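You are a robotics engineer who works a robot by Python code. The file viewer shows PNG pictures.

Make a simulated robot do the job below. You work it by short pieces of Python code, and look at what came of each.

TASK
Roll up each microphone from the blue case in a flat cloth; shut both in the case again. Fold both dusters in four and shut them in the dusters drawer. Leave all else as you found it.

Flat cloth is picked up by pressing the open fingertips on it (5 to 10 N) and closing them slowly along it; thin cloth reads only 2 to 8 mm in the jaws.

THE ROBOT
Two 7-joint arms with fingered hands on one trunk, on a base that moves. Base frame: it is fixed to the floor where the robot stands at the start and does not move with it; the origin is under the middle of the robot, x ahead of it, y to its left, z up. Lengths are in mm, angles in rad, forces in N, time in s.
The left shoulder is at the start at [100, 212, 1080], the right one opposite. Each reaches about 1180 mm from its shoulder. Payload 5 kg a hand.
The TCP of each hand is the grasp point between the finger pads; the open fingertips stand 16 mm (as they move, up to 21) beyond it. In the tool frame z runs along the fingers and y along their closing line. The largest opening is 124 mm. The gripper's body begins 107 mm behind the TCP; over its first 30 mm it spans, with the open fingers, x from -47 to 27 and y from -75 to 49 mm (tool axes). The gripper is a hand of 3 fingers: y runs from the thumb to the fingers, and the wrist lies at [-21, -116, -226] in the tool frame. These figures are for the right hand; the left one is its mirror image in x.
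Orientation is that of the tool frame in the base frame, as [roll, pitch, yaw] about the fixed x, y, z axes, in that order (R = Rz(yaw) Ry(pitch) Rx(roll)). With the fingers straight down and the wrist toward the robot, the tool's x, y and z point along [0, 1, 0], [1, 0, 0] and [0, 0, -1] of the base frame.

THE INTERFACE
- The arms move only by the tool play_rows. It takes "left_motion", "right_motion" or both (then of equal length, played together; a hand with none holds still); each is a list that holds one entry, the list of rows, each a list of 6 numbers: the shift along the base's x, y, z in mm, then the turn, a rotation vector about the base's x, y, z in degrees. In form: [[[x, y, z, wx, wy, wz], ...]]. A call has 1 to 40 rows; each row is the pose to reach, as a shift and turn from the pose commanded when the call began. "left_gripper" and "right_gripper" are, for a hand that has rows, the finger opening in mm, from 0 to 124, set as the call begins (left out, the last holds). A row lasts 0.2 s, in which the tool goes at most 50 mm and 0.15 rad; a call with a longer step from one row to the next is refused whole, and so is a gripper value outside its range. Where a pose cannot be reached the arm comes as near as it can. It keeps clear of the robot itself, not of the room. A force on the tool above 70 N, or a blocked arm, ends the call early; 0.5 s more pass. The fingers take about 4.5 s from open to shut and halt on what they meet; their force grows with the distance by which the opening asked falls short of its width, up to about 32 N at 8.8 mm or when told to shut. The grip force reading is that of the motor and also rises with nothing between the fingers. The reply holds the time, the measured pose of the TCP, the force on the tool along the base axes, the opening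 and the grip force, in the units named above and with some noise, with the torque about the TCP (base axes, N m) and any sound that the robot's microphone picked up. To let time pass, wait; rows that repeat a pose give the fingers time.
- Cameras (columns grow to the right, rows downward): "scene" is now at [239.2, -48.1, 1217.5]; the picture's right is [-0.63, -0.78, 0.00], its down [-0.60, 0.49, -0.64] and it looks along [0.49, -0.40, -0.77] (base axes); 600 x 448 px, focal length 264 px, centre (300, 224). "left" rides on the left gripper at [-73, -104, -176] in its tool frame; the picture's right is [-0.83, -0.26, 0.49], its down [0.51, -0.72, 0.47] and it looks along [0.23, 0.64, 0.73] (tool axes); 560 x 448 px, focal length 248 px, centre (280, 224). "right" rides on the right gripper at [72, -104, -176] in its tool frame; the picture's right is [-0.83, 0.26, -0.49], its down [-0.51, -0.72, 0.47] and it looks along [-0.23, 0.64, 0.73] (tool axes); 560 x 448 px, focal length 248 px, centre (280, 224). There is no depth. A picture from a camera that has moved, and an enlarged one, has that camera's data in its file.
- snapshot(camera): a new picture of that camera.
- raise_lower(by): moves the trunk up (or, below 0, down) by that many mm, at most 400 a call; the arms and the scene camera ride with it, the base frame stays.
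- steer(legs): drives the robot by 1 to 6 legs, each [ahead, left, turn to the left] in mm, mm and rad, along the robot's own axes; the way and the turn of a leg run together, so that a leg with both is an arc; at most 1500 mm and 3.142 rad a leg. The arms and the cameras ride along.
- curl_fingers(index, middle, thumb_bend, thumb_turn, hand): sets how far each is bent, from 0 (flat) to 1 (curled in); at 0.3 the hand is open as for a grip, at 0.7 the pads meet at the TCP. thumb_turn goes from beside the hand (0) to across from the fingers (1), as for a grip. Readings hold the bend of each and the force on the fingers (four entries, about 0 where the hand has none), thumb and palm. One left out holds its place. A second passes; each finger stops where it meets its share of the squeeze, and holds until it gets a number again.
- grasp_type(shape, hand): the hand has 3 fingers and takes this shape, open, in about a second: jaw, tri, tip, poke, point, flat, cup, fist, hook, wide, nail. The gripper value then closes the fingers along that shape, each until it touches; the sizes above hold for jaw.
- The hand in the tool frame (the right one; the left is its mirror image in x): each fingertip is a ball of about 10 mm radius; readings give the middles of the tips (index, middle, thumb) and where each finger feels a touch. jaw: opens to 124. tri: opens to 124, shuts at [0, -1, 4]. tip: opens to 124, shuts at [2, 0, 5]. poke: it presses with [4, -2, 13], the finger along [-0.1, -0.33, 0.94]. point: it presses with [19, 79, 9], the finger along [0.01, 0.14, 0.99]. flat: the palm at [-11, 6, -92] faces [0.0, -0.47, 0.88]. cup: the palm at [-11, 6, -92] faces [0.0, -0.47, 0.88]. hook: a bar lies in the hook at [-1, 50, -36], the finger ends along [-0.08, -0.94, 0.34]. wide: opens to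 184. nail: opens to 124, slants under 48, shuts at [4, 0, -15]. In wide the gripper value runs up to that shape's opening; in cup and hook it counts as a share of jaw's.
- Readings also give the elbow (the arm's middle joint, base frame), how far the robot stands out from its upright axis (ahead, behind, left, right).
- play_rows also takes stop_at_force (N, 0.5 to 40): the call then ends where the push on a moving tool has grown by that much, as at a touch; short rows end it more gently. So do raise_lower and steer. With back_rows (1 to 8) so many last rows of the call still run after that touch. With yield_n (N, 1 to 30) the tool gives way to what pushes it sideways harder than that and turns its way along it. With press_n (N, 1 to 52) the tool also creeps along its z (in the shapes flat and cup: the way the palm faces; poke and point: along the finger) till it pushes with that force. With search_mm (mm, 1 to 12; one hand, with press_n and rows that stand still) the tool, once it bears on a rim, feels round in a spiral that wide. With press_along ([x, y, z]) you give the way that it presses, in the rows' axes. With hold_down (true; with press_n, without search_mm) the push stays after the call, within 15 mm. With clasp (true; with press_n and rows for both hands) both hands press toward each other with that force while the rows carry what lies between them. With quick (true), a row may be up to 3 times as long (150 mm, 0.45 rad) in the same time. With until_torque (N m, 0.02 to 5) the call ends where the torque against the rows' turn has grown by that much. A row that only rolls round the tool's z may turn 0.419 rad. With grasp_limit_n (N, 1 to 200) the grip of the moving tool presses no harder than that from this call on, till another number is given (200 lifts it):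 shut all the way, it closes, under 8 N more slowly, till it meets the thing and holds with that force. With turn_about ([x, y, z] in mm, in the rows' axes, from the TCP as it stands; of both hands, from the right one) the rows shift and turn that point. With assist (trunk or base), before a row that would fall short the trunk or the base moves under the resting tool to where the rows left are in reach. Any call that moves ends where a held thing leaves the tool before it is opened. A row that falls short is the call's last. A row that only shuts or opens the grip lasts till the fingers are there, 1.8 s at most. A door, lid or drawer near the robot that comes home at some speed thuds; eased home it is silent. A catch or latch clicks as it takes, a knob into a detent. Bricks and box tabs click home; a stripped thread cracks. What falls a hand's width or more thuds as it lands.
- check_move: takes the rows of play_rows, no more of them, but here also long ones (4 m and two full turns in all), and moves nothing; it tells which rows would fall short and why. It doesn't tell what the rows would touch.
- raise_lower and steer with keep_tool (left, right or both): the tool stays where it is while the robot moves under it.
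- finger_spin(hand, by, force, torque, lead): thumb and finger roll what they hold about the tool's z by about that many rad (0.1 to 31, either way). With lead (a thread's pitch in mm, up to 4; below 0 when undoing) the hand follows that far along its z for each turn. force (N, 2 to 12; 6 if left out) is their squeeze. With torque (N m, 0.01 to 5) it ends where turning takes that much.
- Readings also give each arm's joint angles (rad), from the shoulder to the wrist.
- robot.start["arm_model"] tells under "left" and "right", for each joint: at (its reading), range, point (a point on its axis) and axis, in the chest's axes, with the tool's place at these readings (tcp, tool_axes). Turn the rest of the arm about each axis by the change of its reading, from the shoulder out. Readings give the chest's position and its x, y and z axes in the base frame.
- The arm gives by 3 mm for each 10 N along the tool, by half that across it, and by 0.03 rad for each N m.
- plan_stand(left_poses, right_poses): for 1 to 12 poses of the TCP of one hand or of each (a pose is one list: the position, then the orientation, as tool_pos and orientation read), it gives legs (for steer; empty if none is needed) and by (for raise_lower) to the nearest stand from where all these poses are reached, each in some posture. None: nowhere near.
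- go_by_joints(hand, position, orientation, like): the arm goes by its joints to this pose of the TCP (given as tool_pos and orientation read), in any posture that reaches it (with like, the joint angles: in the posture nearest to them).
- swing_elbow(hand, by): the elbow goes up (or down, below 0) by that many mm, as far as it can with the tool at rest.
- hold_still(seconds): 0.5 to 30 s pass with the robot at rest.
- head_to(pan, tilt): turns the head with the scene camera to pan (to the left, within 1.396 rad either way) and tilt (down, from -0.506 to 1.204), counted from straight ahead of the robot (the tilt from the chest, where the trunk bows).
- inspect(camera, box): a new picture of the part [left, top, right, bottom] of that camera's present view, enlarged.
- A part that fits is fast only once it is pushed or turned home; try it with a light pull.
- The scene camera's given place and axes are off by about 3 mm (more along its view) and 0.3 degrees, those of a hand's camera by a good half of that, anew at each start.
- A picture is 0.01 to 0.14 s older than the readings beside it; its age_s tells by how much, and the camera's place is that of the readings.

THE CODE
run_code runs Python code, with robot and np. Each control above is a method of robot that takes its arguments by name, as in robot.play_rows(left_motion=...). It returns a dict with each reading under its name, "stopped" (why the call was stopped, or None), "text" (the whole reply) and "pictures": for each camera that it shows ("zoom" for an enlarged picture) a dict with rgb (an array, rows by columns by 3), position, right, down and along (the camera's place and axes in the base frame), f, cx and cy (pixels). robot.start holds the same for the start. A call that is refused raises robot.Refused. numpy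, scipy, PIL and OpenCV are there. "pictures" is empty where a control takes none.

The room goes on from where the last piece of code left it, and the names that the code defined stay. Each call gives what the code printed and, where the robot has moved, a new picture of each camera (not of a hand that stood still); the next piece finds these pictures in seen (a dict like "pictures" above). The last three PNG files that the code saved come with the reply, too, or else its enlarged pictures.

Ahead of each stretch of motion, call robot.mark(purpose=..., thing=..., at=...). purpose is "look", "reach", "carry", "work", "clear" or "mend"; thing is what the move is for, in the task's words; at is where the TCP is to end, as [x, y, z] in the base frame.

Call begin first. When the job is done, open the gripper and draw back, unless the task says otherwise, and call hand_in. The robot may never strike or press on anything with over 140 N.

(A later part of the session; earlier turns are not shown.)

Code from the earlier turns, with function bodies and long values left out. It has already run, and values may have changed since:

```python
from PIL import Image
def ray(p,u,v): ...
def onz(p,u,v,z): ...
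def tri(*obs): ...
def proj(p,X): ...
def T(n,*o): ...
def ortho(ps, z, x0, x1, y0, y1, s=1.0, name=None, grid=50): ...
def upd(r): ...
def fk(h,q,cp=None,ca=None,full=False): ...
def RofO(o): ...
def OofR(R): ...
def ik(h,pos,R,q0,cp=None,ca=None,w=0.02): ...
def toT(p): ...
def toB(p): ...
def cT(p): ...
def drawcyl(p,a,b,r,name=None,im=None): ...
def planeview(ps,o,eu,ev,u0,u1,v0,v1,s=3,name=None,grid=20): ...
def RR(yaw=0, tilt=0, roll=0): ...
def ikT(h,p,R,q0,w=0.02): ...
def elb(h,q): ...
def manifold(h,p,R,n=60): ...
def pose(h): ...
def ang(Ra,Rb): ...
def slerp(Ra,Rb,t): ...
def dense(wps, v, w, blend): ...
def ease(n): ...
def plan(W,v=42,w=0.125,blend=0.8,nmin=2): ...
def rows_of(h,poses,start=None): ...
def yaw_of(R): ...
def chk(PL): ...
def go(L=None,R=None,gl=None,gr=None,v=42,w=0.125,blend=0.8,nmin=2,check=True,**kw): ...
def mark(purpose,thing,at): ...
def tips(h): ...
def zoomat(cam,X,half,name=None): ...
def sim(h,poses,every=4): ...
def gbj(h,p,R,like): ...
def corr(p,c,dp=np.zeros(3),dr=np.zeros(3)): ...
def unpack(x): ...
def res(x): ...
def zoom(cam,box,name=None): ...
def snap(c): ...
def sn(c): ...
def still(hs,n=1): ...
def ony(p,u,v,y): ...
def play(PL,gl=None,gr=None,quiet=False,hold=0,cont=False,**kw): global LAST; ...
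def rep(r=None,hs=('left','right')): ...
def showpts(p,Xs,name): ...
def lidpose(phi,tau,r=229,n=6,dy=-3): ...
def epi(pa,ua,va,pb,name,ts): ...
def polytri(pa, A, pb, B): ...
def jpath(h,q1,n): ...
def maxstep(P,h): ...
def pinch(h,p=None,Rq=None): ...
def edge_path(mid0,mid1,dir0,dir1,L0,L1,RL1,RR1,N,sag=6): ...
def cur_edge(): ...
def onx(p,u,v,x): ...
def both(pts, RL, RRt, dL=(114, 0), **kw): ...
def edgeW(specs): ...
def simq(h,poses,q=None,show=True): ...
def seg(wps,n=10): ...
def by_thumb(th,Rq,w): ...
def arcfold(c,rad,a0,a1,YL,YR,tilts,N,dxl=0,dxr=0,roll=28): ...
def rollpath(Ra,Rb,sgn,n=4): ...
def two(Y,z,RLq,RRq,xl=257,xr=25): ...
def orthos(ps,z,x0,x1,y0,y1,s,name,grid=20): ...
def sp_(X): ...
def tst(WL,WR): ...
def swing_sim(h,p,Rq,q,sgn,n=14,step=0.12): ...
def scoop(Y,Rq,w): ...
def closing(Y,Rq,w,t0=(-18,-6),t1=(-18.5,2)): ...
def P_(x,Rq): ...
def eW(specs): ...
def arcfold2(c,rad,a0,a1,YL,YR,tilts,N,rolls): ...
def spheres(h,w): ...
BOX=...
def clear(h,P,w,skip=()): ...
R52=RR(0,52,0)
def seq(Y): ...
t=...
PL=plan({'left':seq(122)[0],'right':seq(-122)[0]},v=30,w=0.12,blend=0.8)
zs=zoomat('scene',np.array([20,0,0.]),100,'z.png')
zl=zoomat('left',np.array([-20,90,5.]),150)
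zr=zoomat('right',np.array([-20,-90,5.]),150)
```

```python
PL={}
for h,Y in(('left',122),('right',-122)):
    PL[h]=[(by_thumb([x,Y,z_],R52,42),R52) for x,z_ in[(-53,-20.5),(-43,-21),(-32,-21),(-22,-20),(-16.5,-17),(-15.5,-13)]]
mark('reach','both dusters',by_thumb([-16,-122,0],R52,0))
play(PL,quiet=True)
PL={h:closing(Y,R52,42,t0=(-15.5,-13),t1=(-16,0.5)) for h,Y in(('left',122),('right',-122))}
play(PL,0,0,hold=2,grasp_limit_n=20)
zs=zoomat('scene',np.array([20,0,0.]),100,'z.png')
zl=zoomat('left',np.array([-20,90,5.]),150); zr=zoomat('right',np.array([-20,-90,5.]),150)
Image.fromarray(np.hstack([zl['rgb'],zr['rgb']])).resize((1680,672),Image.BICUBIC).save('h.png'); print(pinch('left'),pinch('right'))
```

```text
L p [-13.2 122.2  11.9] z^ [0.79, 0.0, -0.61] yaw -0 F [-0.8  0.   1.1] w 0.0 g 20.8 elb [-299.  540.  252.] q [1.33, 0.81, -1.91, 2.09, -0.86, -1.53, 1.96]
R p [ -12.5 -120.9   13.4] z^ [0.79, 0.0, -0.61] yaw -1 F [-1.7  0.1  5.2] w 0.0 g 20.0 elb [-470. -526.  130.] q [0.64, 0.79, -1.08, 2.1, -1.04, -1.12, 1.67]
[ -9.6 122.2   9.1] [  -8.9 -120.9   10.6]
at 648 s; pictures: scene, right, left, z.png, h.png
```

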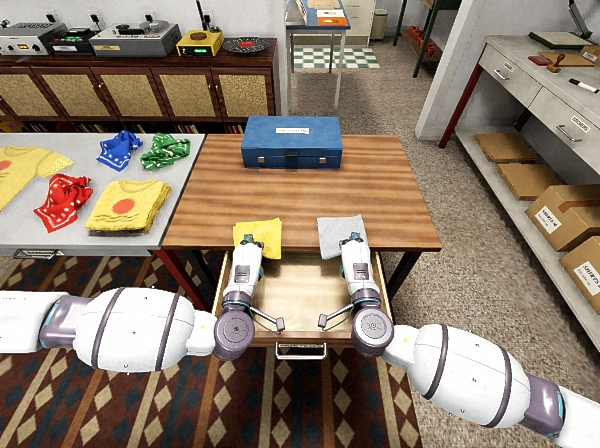

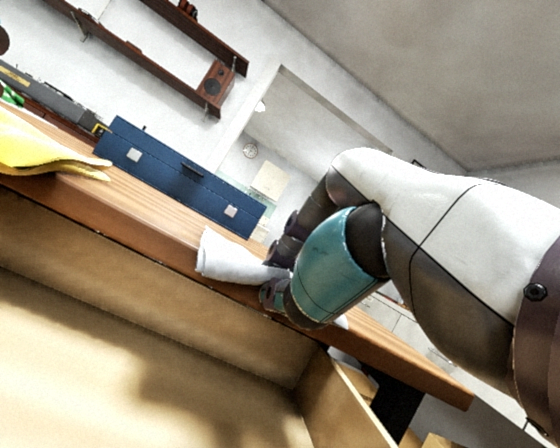

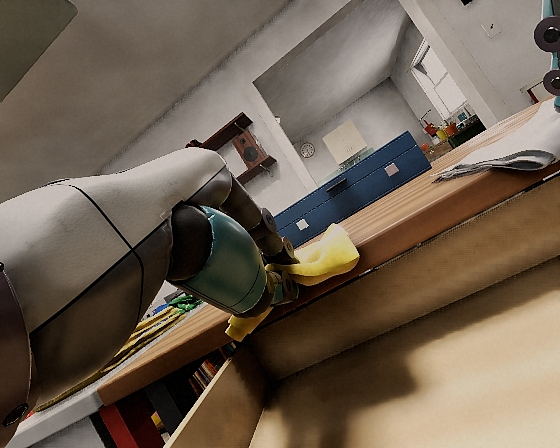

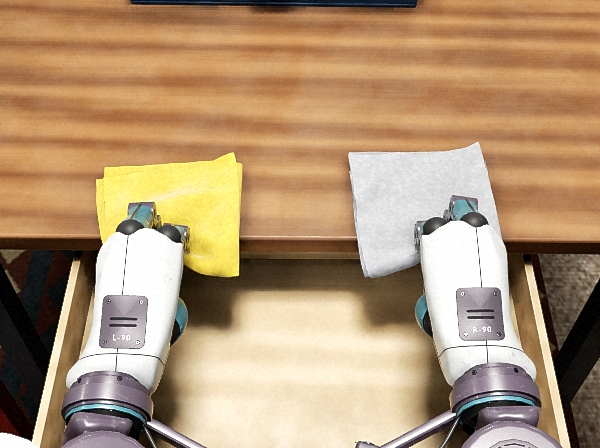

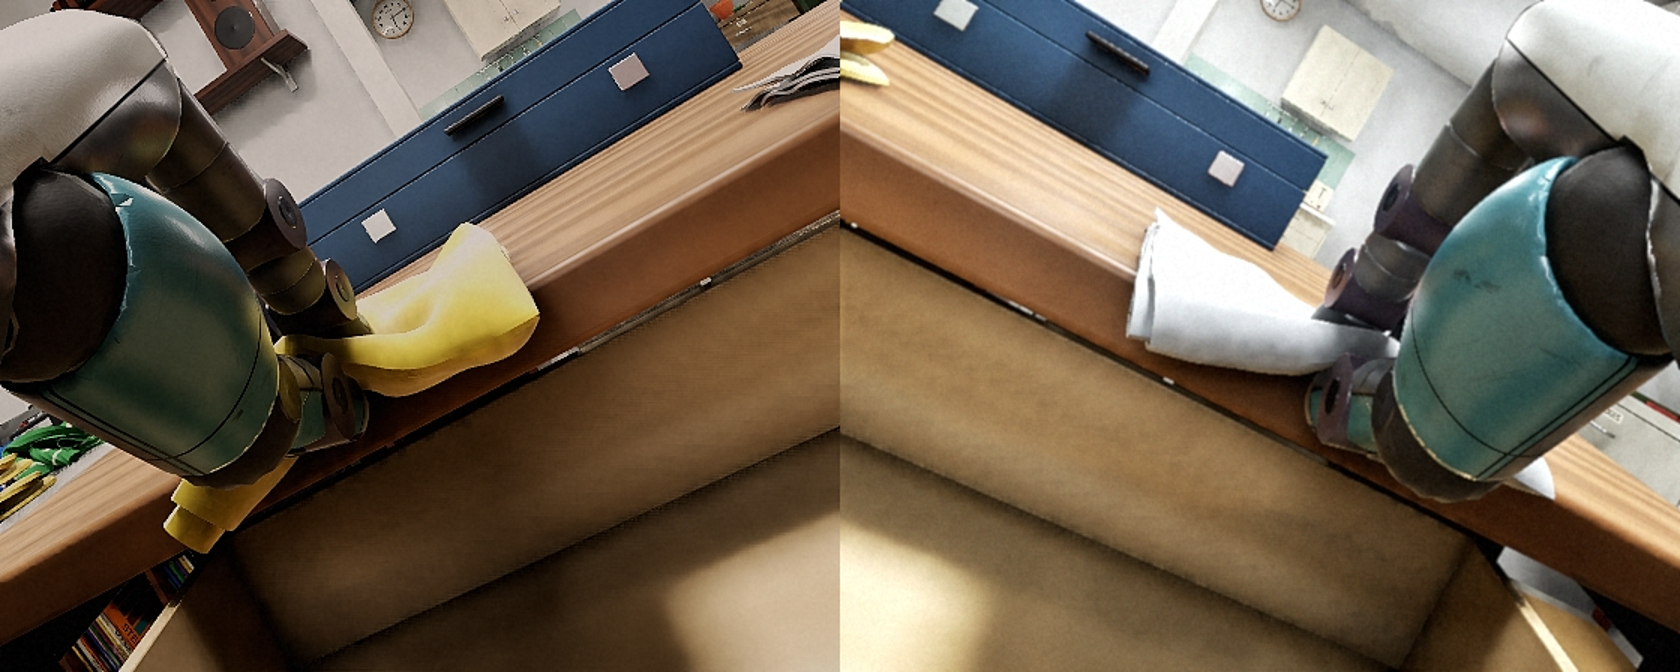

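```python
BOX['floor']=([-223,-232,-110],[40,232,-94])
for tl in (12,20,26,32):
    e=P_([-90,114,-71],RR(0,tl,0)); print(tl,clear('left',[e],0),clear('left',[(e[0]+[-16,0,2],e[1])],24))
```

```text
12 {'table': (38, 'pip', 0), 'floor': (12, 'ttip', 0)} {'front': (33, 'tmcp', 0), 'floor': (11, 'ttip', 0)}
20 {'front': (29, 'tbase', 0), 'floor': (10, 'ttip', 0)} {'front': (18, 'tbase', 0), 'floor': (8, 'ttip', 0)}
26 {'front': (18, 'tbase', 0), 'floor': (9, 'ttip', 0)} {'front': (6, 'tbase', 0), 'floor': (6, 'ttip', 0)}
32 {'front': (8, 'tbase', 0), 'floor': (8, 'ttip', 0)} {'front': (-5, 'tbase', 0), 'floor': (4, 'ttip', 0)}
at 648 s; pictures: none, as the robot has not moved
```

```python
W={h:[P_([-22,s_*121,12],RR(0,51,0)),P_([-52,s_*117,4],RR(0,44,0)),P_([-76,s_*114,-24],RR(0,32,0))] for h,s_ in(('left',1),('right',-1))}
PL=plan(W,v=12,w=0.07,blend=0.8); print(len(PL['left']),clear('left',PL['left'][2:],0))
t=robot.check_move(**{h+'_motion':[rows_of(h,PL[h])] for h in PL})['text']; assert t.startswith('every'),t
mark('carry','both dusters',[-91,-114,-67])
play(PL,cont=True)
zs=zoomat('scene',np.array([-40,0,-20.]),100,'z.png')
a=snap('left'); b=snap('right')
Image.fromarray(np.hstack([a['rgb'],b['rgb']])).resize((1680,672),Image.BICUBIC).save('h.png')
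```

```text
9 {'table': (18, 'ftip', 0)}
L p [-77.3 114.2 -20.5] z^ [0.53, -0.0, -0.85] yaw 0 F [ 0.2  0.1 -0.1] w 0.0 g 19.8 elb [-306.  551.  261.] q [1.34, 0.85, -1.89, 2.24, -0.52, -1.49, 1.85]
R p [ -77.  -114.6  -21.6] z^ [0.53, -0.0, -0.85] yaw 1 F [-0.1 -0.2  0.1] w 0.0 g 20.3 elb [-475. -540.  142.] q [0.63, 0.83, -1.09, 2.25, -0.62, -1.21, 1.43]
at 651 s; pictures: scene, right, left, z.png, h.png
```

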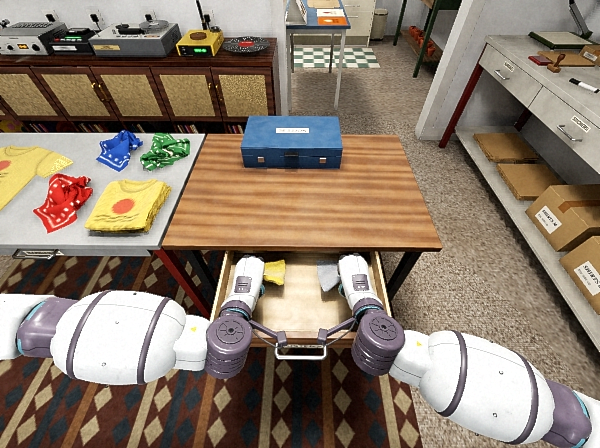

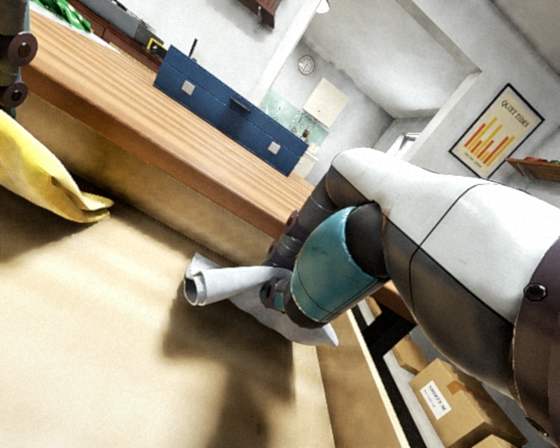

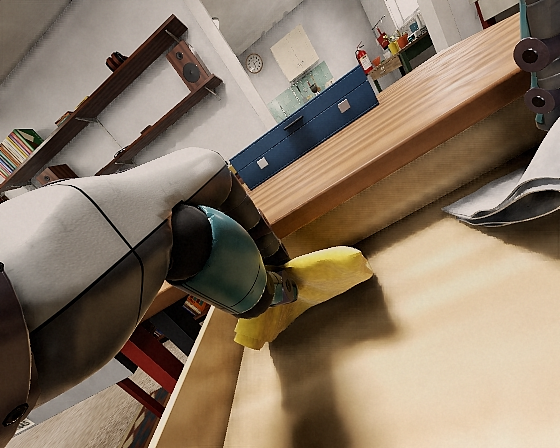

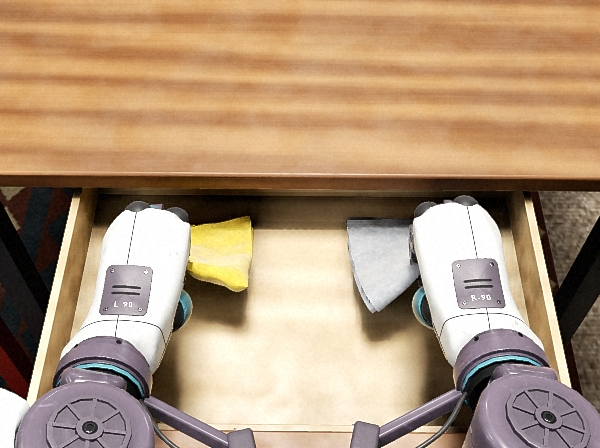

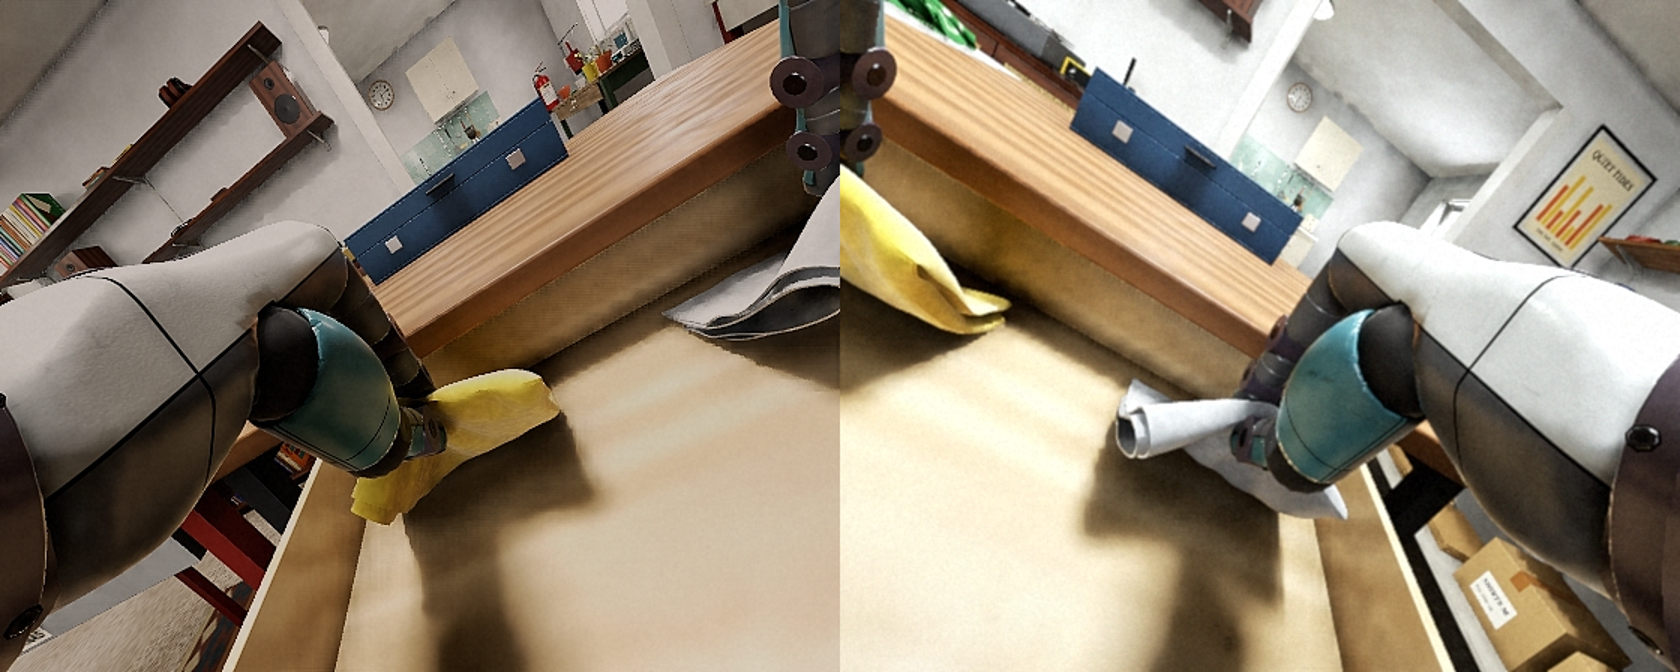

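```python
W={h:[P_([-92,s_*114,-44],RR(0,24,0)),P_([-102,s_*114,-71],RR(0,15,0))] for h,s_ in(('left',1),('right',-1))}
PL=plan(W,v=10,w=0.07,blend=1); print(len(PL['left']),clear('left',PL['left'],0))
t=robot.check_move(**{h+'_motion':[rows_of(h,PL[h])] for h in PL})['text']; assert t.startswith('every'),t
mark('carry','both dusters',PL['right'][-1][0])
play(PL,cont=True)
zs=zoomat('scene',np.array([-60,0,-60.]),100,'z.png')
a=snap('left'); b=snap('right')
Image.fromarray(np.hstack([a['rgb'],b['rgb']])).resize((1680,672),Image.BICUBIC).save('h.png')
```

```text
8 {'front': (29, 'tbase', 7), 'floor': (11, 'ttip', 7)}
L p [-103.1  114.   -67.6] z^ [0.26, -0.0, -0.97] yaw 0 F [0.1 0.2 0.2] w 0.0 g 20.4 elb [-301.  552.  269.] q [1.36, 0.85, -1.86, 2.23, -0.18, -1.39, 1.79]
R p [-103.1 -114.3  -67.6] z^ [0.26, -0.0, -0.97] yaw -0 F [-0.   0.1  0.2] w 0.0 g 20.3 elb [-458. -537.  145.] q [0.68, 0.82, -1.08, 2.24, -0.26, -1.28, 1.31]
at 653 s; pictures: scene, right, left, z.png, h.png
```

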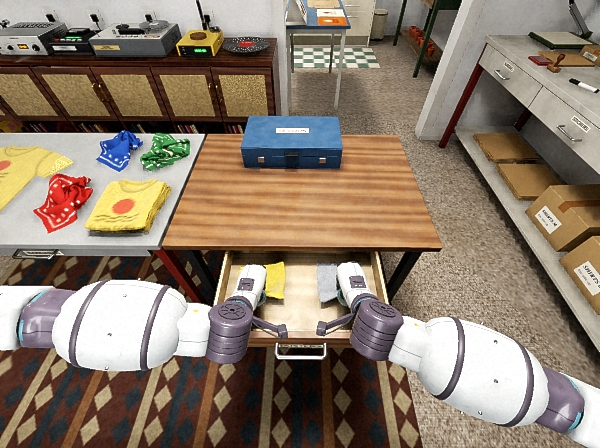

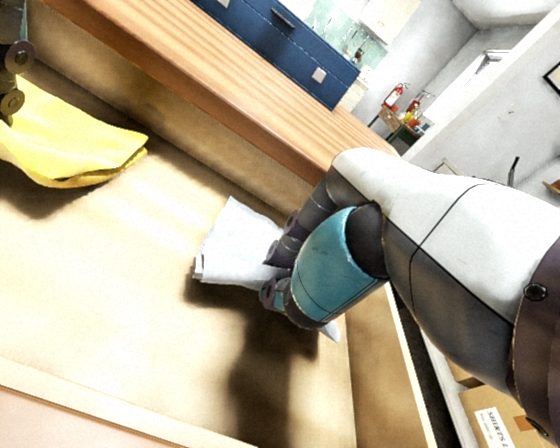

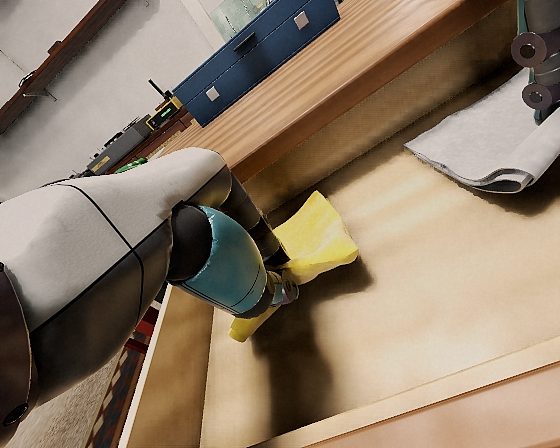

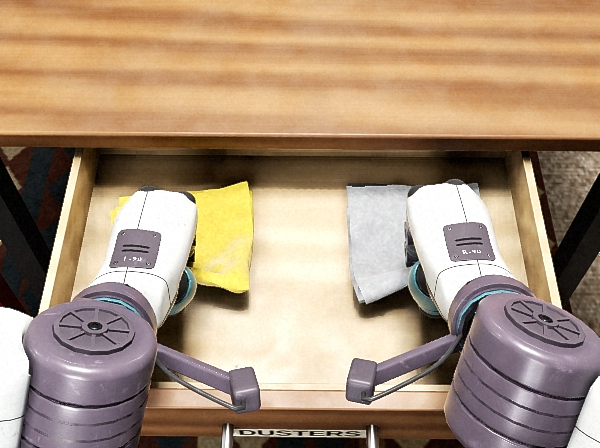

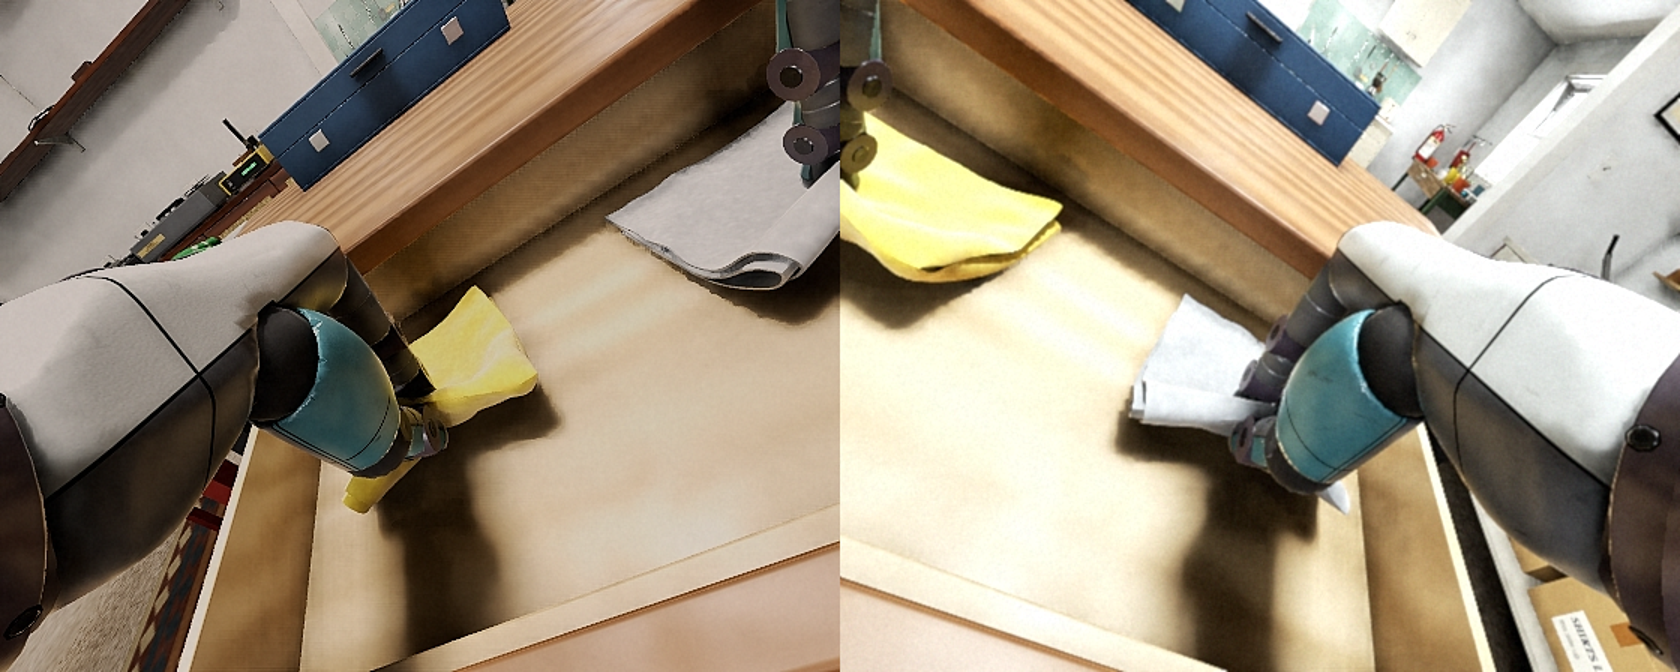

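```python
prof=[(-106,-68,14),(-111,-68.5,12),(-117,-69,10),(-123,-70,8),(-128,-70,6),(-132,-70,4),(-135,-69,3),(-135,-62,3),(-131,-46,6),(-124,-22,12),(-116,2,19),(-110,20,25),(-108,28,28)]
PL={h:[(np.array([x,s_*114,z_],float),RR(0,tl,0)) for x,z_,tl in prof] for h,s_ in(('left',1),('right',-1))}
print(clear('left',PL['left'],[min(34,5.5*(i+1)) for i in range(len(prof))]))
t=robot.check_move(**{h+'_motion':[rows_of(h,PL[h])] for h in PL})['text']; assert t.startswith('every'),t
mark('clear','both dusters',PL['right'][-1][0])
play(PL,34,34,cont=True)
zs=zoomat('scene',np.array([-70,0,-80.]),100,'z.png')
a=snap('left'); b=snap('right')
Image.fromarray(np.hstack([a['rgb'],b['rgb']])).resize((1680,672),Image.BICUBIC).save('h.png')
```

```text
{'front': (10, 'tmcp', 6), 'floor': (8, 'ttip', 3)}
L p [-108.2  113.9   29.4] z^ [0.46, -0.0, -0.89] yaw 0 F [ 0.4  0.1 -0.2] w 36.1 g 0.1 elb [-303.  564.  286.] q [1.4, 0.88, -1.88, 2.4, -0.38, -1.56, 1.78]
R p [-108.3 -113.6   28.1] z^ [0.47, 0.0, -0.88] yaw -0 F [0. 0. 0.] w 35.2 g 0.2 elb [-468. -551.  157.] q [0.66, 0.86, -1.08, 2.4, -0.48, -1.34, 1.34]
at 656 s; pictures: scene, right, left, z.png, h.png
```

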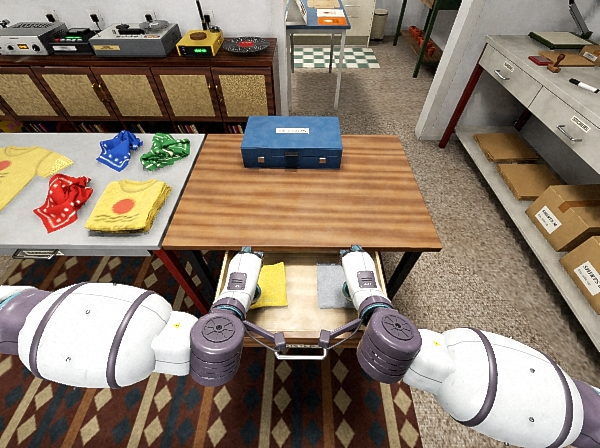

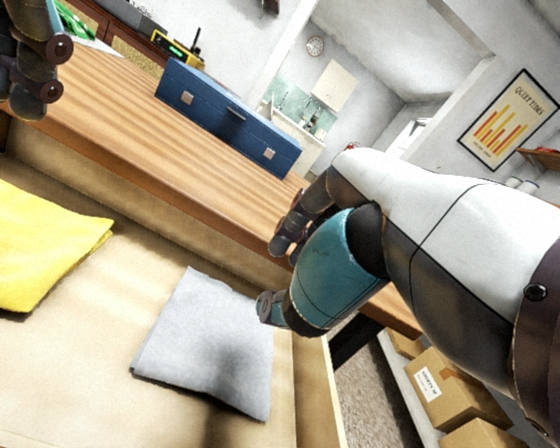

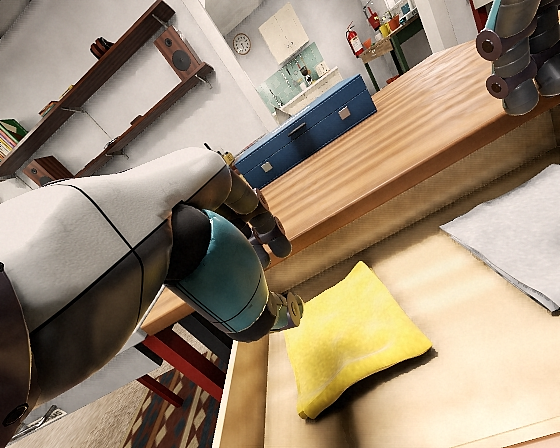

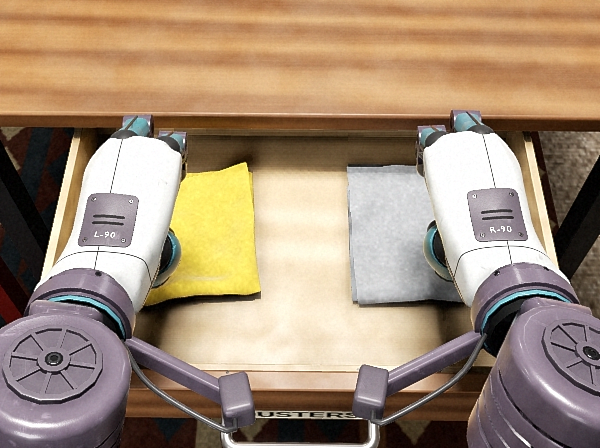

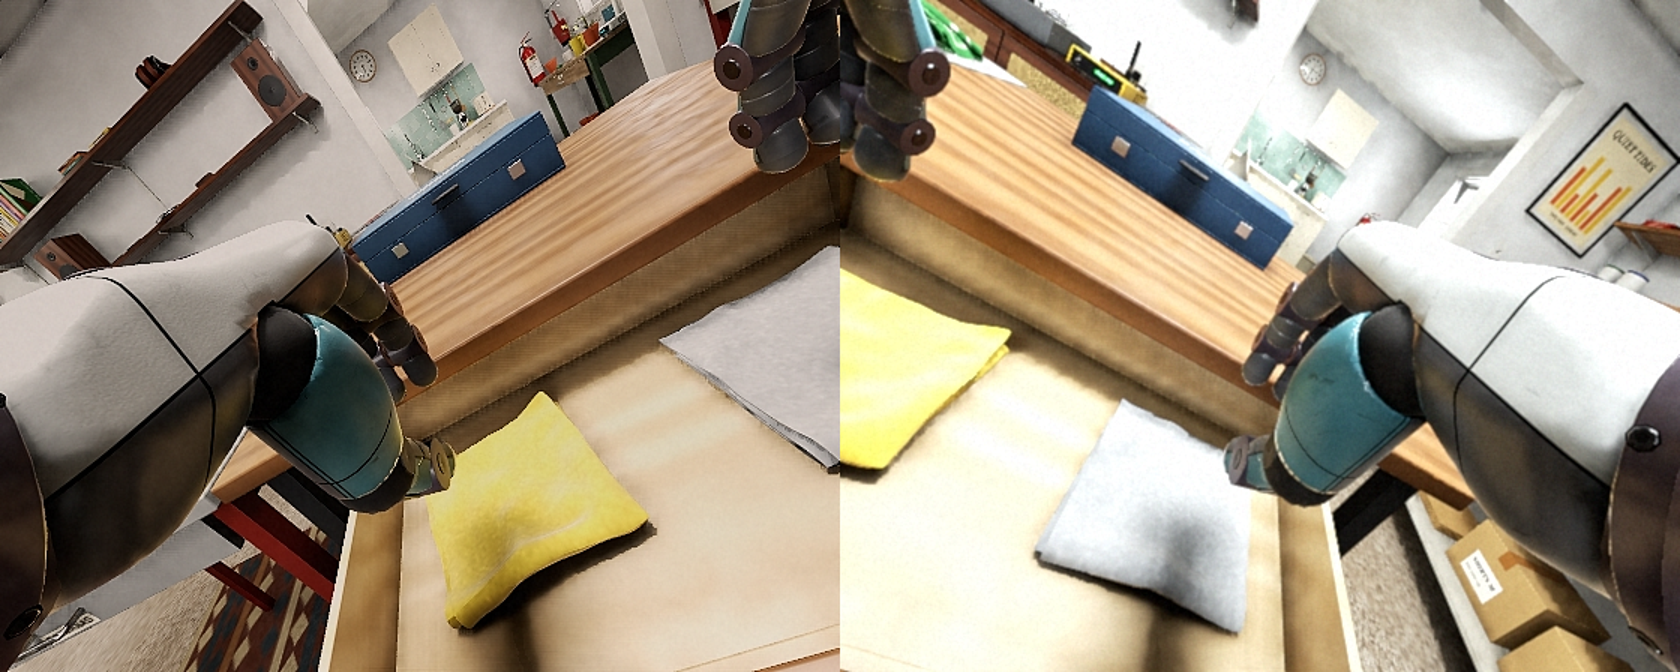

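```python
import inspect as _i
print(BOX)
print(pose('left'),pose('right'))
```

```text
{'table': ([0, -405, -28], [575, 405, 3]), 'front': ([-243, -246, -110], [-219, 246, -27]), 'handle': ([-283, -64, -75], [-243, 60, -62]), 'sideL': ([-223, 220, -110], [40, 232, -35]), 'sideR': ([-223, -232, -110], [40, -220, -35]), 'floor': ([-223, -232, -110], [40, 232, -94]), 'case': ([325, -145, 0], [560, 212, 92])}
(array([-108.2,  113.9,   29.4]), array([[ 0. ,  0.9,  0.5],
       [ 1. ,  0. , -0. ],
       [-0. ,  0.5, -0.9]])) (array([-108.3, -113.6,   28.1]), array([[ 0. ,  0.9,  0.5],
       [ 1. , -0. ,  0. ],
       [ 0. ,  0.5, -0.9]]))
at 656 s; pictures: none, as the robot has not moved
```

```python
for c in ('scene','left','right'):
    s=snap(c); Image.fromarray(s['rgb']).resize((s['rgb'].shape[1]*2,s['rgb'].shape[0]*2),Image.LANCZOS).save(c+'.png')
```

```text
at 656 s; pictures: scene.png, left.png, right.png
```

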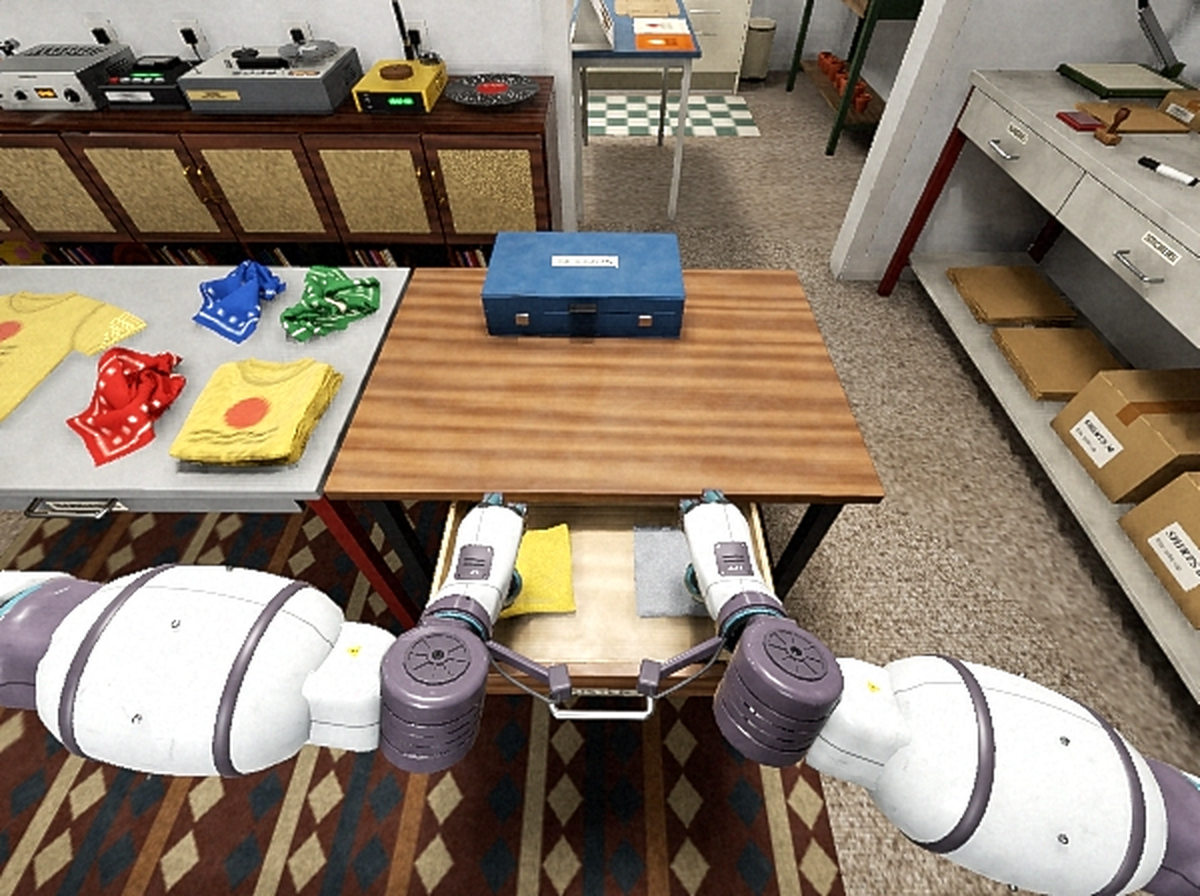

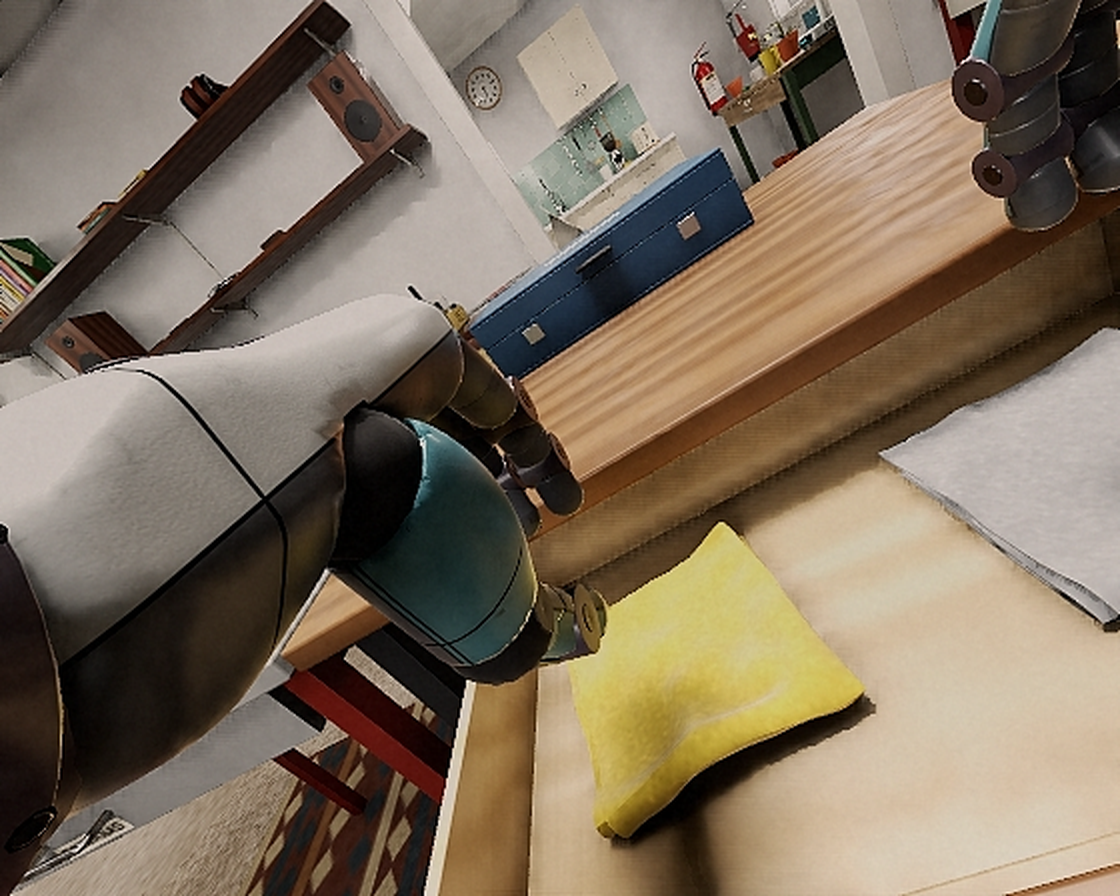

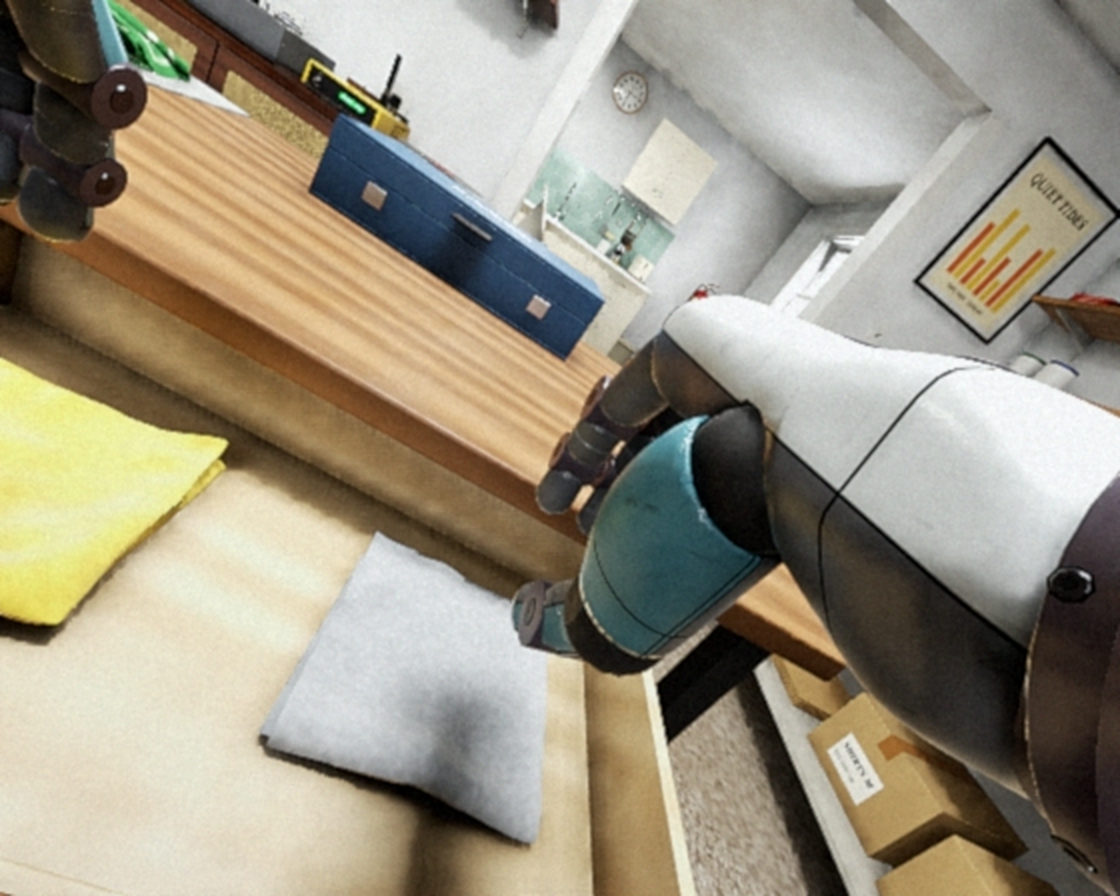

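```python
zl=zoom('left',[270,250,450,430-36+36],'zl.png') if False else zoom('left',[250,250,450,430],'zl.png')
zr=zoom('right',[0,160,140,330],'zr.png')
zs=zoom('scene',[230,245,310,325],'zs.png')
for z in (zl,zr,zs): print(z['rgb'].shape,z['position'],z['f'])
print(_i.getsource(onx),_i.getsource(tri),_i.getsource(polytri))
```

```text
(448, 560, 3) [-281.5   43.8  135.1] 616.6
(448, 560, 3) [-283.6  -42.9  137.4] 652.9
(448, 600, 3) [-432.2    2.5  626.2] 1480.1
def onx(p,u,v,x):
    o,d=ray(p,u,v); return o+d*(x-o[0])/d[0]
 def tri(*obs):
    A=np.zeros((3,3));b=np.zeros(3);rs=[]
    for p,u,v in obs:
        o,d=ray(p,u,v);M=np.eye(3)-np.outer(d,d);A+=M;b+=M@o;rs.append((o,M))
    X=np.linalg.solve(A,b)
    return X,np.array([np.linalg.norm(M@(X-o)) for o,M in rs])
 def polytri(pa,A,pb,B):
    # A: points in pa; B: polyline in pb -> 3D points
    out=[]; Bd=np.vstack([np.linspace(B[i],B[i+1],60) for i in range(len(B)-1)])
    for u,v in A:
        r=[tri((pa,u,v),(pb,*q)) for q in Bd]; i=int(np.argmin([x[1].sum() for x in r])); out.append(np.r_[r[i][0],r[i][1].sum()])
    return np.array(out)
at 656 s; pictures: zl.png, zr.png, zs.png
```

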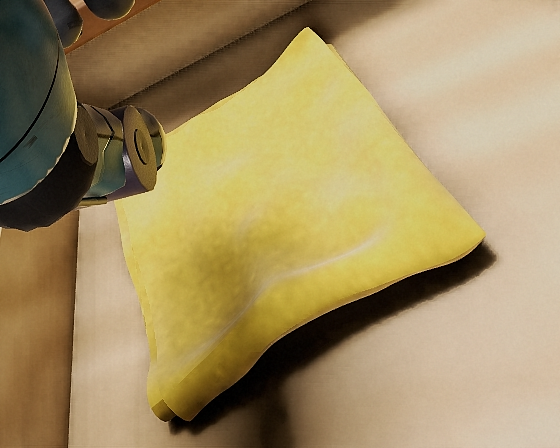

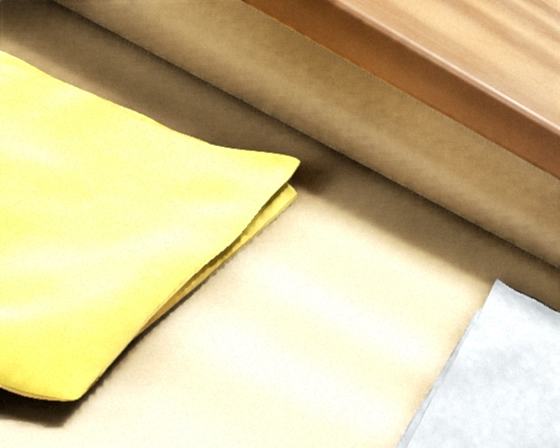

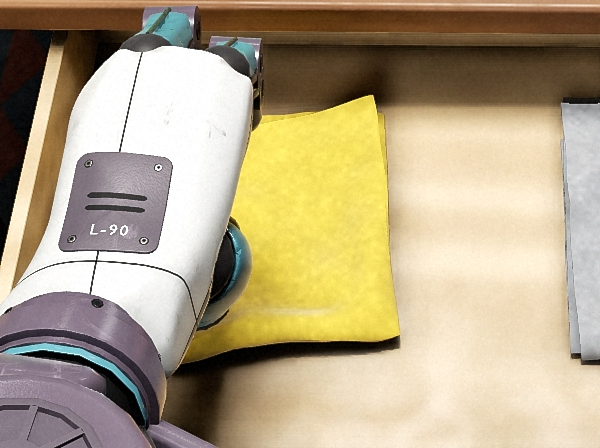

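```python
print(tri((zl,485,236),(zs,399,338),(zr,78,400)))
print(tri((zl,308,28),(zs,373,96),(zr,299,159)))
print(tri((zl,329,45),(zs,384,115),(zr,297,195)))
A=[(485,238),(440,264),(400,279),(360,298),(320,316),(275,343),(240,380),(190,420)]
B=[(399,338),(370,341),(330,341),(290,341),(250,346),(215,355),(185,363)]
print(polytri(zl,A,zs,np.array(B,float)).round(1))
for u,v in [(172,432),(495,258),(400,300),(300,355),(240,405)]: print(onz(zl,u,v,-94).round())
for u,v in [(485,238),(190,420),(160,418),(275,343),(265,288),(330,262)]: print([onz(zl,u,v,z).round() for z in(-90,-80,-70)])
```

```text
(array([-139.5,   37.4,  -82.1]), array([0.8, 0.8, 1.5]))
(array([ -4.7,  56.7, -77.2]), array([1.1, 1.9, 2.4]))
(array([ -6.4,  51.4, -93.6]), array([0.7, 1.7, 2.3]))
[[-138.6   37.9  -82.9    0.1]
 [-138.4   54.9  -87.     0. ]
 [-139.1   69.2  -85.4    0.2]
 [-137.5   85.1  -89.4    0.1]
 [-139.8  100.3  -86.8    0. ]
 [-144.3  118.2  -84.3    0.1]
 [-145.2  138.4  -95.1    0. ]
 [-168.2  138.5  -55.3   12.1]]
[-154.  168.  -94.]
[-139.   38.  -94.]
[-140.   73.  -94.]
[-145.  113.  -94.]
[-154.  140.  -94.]
[array([-134.,   38.,  -90.]), array([-141.,   38.,  -80.]), array([-147.,   38.,  -70.])]
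[array([-155.,  158.,  -90.]), array([-160.,  153.,  -80.]), array([-166.,  148.,  -70.])]
[array([-150.,  170.,  -90.]), array([-156.,  165.,  -80.]), array([-162.,  159.,  -70.])]
[array([-141.,  120.,  -90.]), array([-147.,  117.,  -80.]), array([-153.,  113.,  -70.])]
[array([-120.,  119.,  -90.]), array([-127.,  115.,  -80.]), array([-134.,  112.,  -70.])]
[array([-120.,   91.,  -90.]), array([-128.,   89.,  -80.]), array([-135.,   87.,  -70.])]
at 656 s; pictures: none, as the robot has not moved
```

```python
WR=[((-200,-115,50),RR(0,55,0)),((-280,-120,30),RR(0,80,0)),((-280,-115,-86),RR(0,98,0))]
WL=[((-170,230,80),RR(0,50,0))]
PL=plan({'right':WR,'left':WL})
print(len(PL['right']))
print(robot.check_move(**{h+'_motion':[rows_of(h,PL[h])] for h in PL})['text'])
for h in PL:
    print(h,clear(h,PL[h],0 if h=='right' else 35),clear(h,PL[h],35)); q=simq(h,PL[h])
sim('right',PL['right'],2)
push=seg(WR[-1],((20,-115,-86),RR(0,98,0)),10) if False else [((x,-115,-86),RR(0,98,0)) for x in np.linspace(-280,20,11)]
print(robot.check_move(right_motion=[rows_of('right',PL['right']+push)])['text'])
simq('right',PL['right']+push)
print(clear('right',push[-2:],0,skip=('front','handle','sideL','sideR','floor')))
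```

```text
13
every row is in reach
left fingertips at the last pose, as now bent (base frame): [[406.0, -138.0, 898.0], [409.0, -114.0, 899.0], [371.0, -126.0, 858.0]]
right fingertips at the last pose, as now bent (base frame): [[243.0, -452.0, 742.0], [240.0, -476.0, 742.0], [249.0, -460.0, 688.0]]
right {'front': (22, 'ftip', 10), 'handle': (32, 'dip', 12)} {'front': (20, 'ttip', 11), 'handle': (33, 'ftip', 12)}
right [-280. -115.  -86.] [0.41, 0.62, -1.39, 1.52, -2.2, -1.89, 2.19] [-562. -456.   65.] margin 0.10 err 0.000
left {} {}
left [-170.  230.   80.] [1.29, 1.19, -2.07, 2.46, -1.08, -1.57, 1.96] [-426.  648.  333.] margin 0.05 err 0.000
0 [-113.9 -113.7   29.4] [0.64, 0.87, -1.09, 2.41, -0.54, -1.34, 1.36] [-473. -553.  156.] 0.0
2 [-152.4 -114.3   38.6] [0.53, 0.89, -1.17, 2.42, -0.92, -1.33, 1.49] [-514. -560.  154.] 0.0
4 [-196.3 -115.1   47.3] [0.43, 0.9, -1.26, 2.37, -1.34, -1.36, 1.65] [-549. -562.  153.] 0.0
6 [-238.6 -117.4   40.4] [0.38, 0.88, -1.34, 2.24, -1.7, -1.46, 1.81] [-570. -557.  146.] 0.0
8 [-275.  -119.3   21.2] [0.36, 0.83, -1.39, 2.06, -1.98, -1.6, 1.94] [-580. -539.  129.] 0.0
10 [-280.  -116.7  -47.6] [0.39, 0.7, -1.4, 1.72, -2.14, -1.78, 2.11] [-570. -490.   88.] 0.0
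12 [-280. -115.  -86.] [0.41, 0.62, -1.39, 1.52, -2.2, -1.89, 2.19] [-562. -456.   65.] 0.0
every row is in reach
right fingertips at the last pose, as now bent (base frame): [[541.0, -483.0, 742.0], [539.0, -507.0, 742.0], [547.0, -491.0, 688.0]]
right [  20. -115.  -86.] [0.75, 0.45, -1.27, 1.16, -1.97, -1.65, 2.47] [-410. -385.   59.] margin 0.10 err 0.000
{'table': (15, 'pip', 1)}
at 656 s; pictures: scene
```

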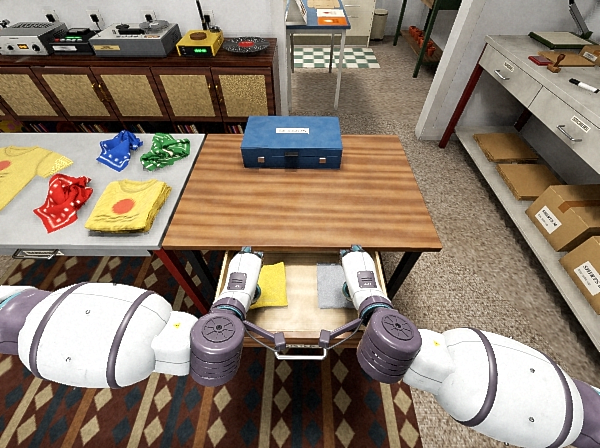

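```python
WR=[((-200,-115,50),RR(0,55,0)),((-280,-120,30),RR(0,80,0)),((-282,-115,-60),RR(0,94,0)),((-266,-115,-86),RR(0,98,0))]
WL=[((-150,205,65),RR(0,55,0))]
PL=plan({'right':WR,'left':WL},v=38)
print(clear('right',PL['right'],0),clear('left',PL['left'],60)); simq('left',PL['left'])
mark('reach','dusters drawer',WR[-1][0])
r=go(L=WL,R=WR,gl=70,gr=4,v=38)
print(tips('right').round())
```

```text
{'front': (8, 'ttip', 12), 'handle': (31, 'dip', 12), 'floor': (28, 'ttip', 12)} {}
left [-150.  205.   65.] [1.27, 1.08, -2.07, 2.37, -1.14, -1.64, 1.96] [-391.  622.  299.] margin 0.10 err 0.000
L p [-150.   204.3   64.2] z^ [0.82, 0.0, -0.57] yaw -0 F [ 0.4 -0.2 -0.2] w 67.9 g 0.1 elb [-391.  622.  297.] q [1.27, 1.08, -2.06, 2.37, -1.14, -1.64, 1.96]
R p [-266.3 -115.8  -86. ] z^ [0.99, -0.0, 0.14] yaw -178 F [-0.8 -0.5 -1.2] w 3.5 g 0.1 elb [-579. -449.   61.] q [0.36, 0.6, -1.29, 1.51, -2.24, -1.83, 2.24]
[[-262. -107.  -74.]
 [-263. -130.  -73.]
 [-260. -115.  -98.]]
at 659 s; pictures: scene, right, left
```

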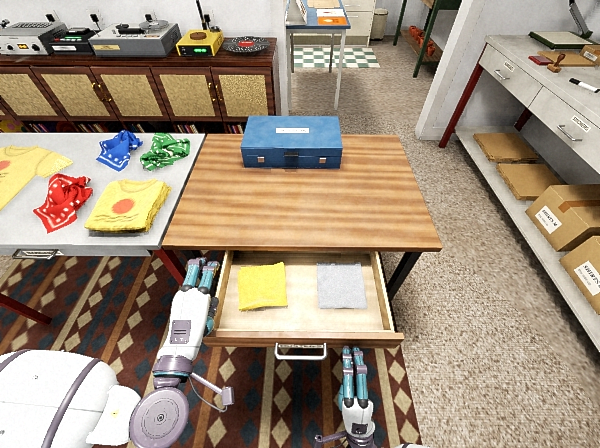

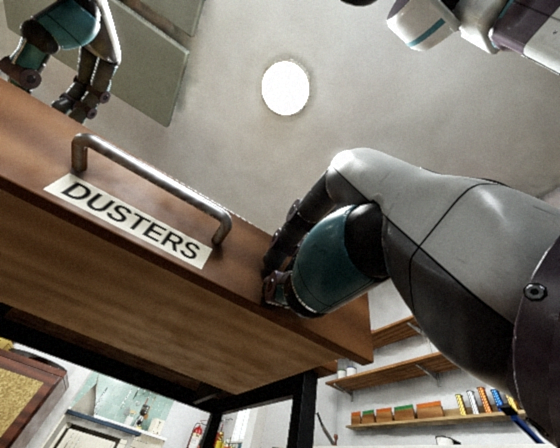

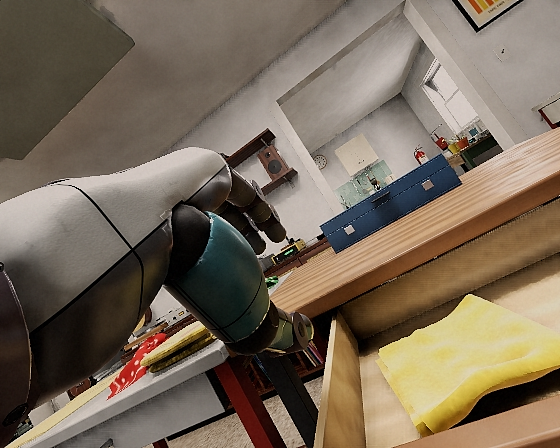

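```python
zs=zoom('scene',[205,240,405,360],'zs.png')
zl=zoom('left',[360,280,560,448],'zl.png')
o=ortho if False else None
for u,v in []: pass
```

```text
at 659 s; pictures: zs.png, zl.png
```

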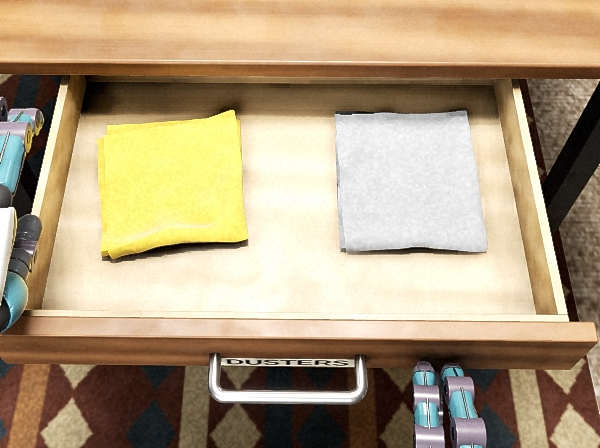

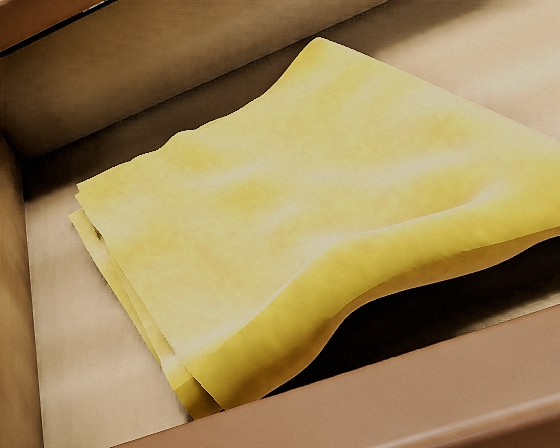

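```python
zs=zoom('scene',[230,280,290,320],'zs.png')
zl=zoom('left',[420,340,540,436],'zl.png')
```

```text
at 659 s; pictures: zs.png, zl.png
```

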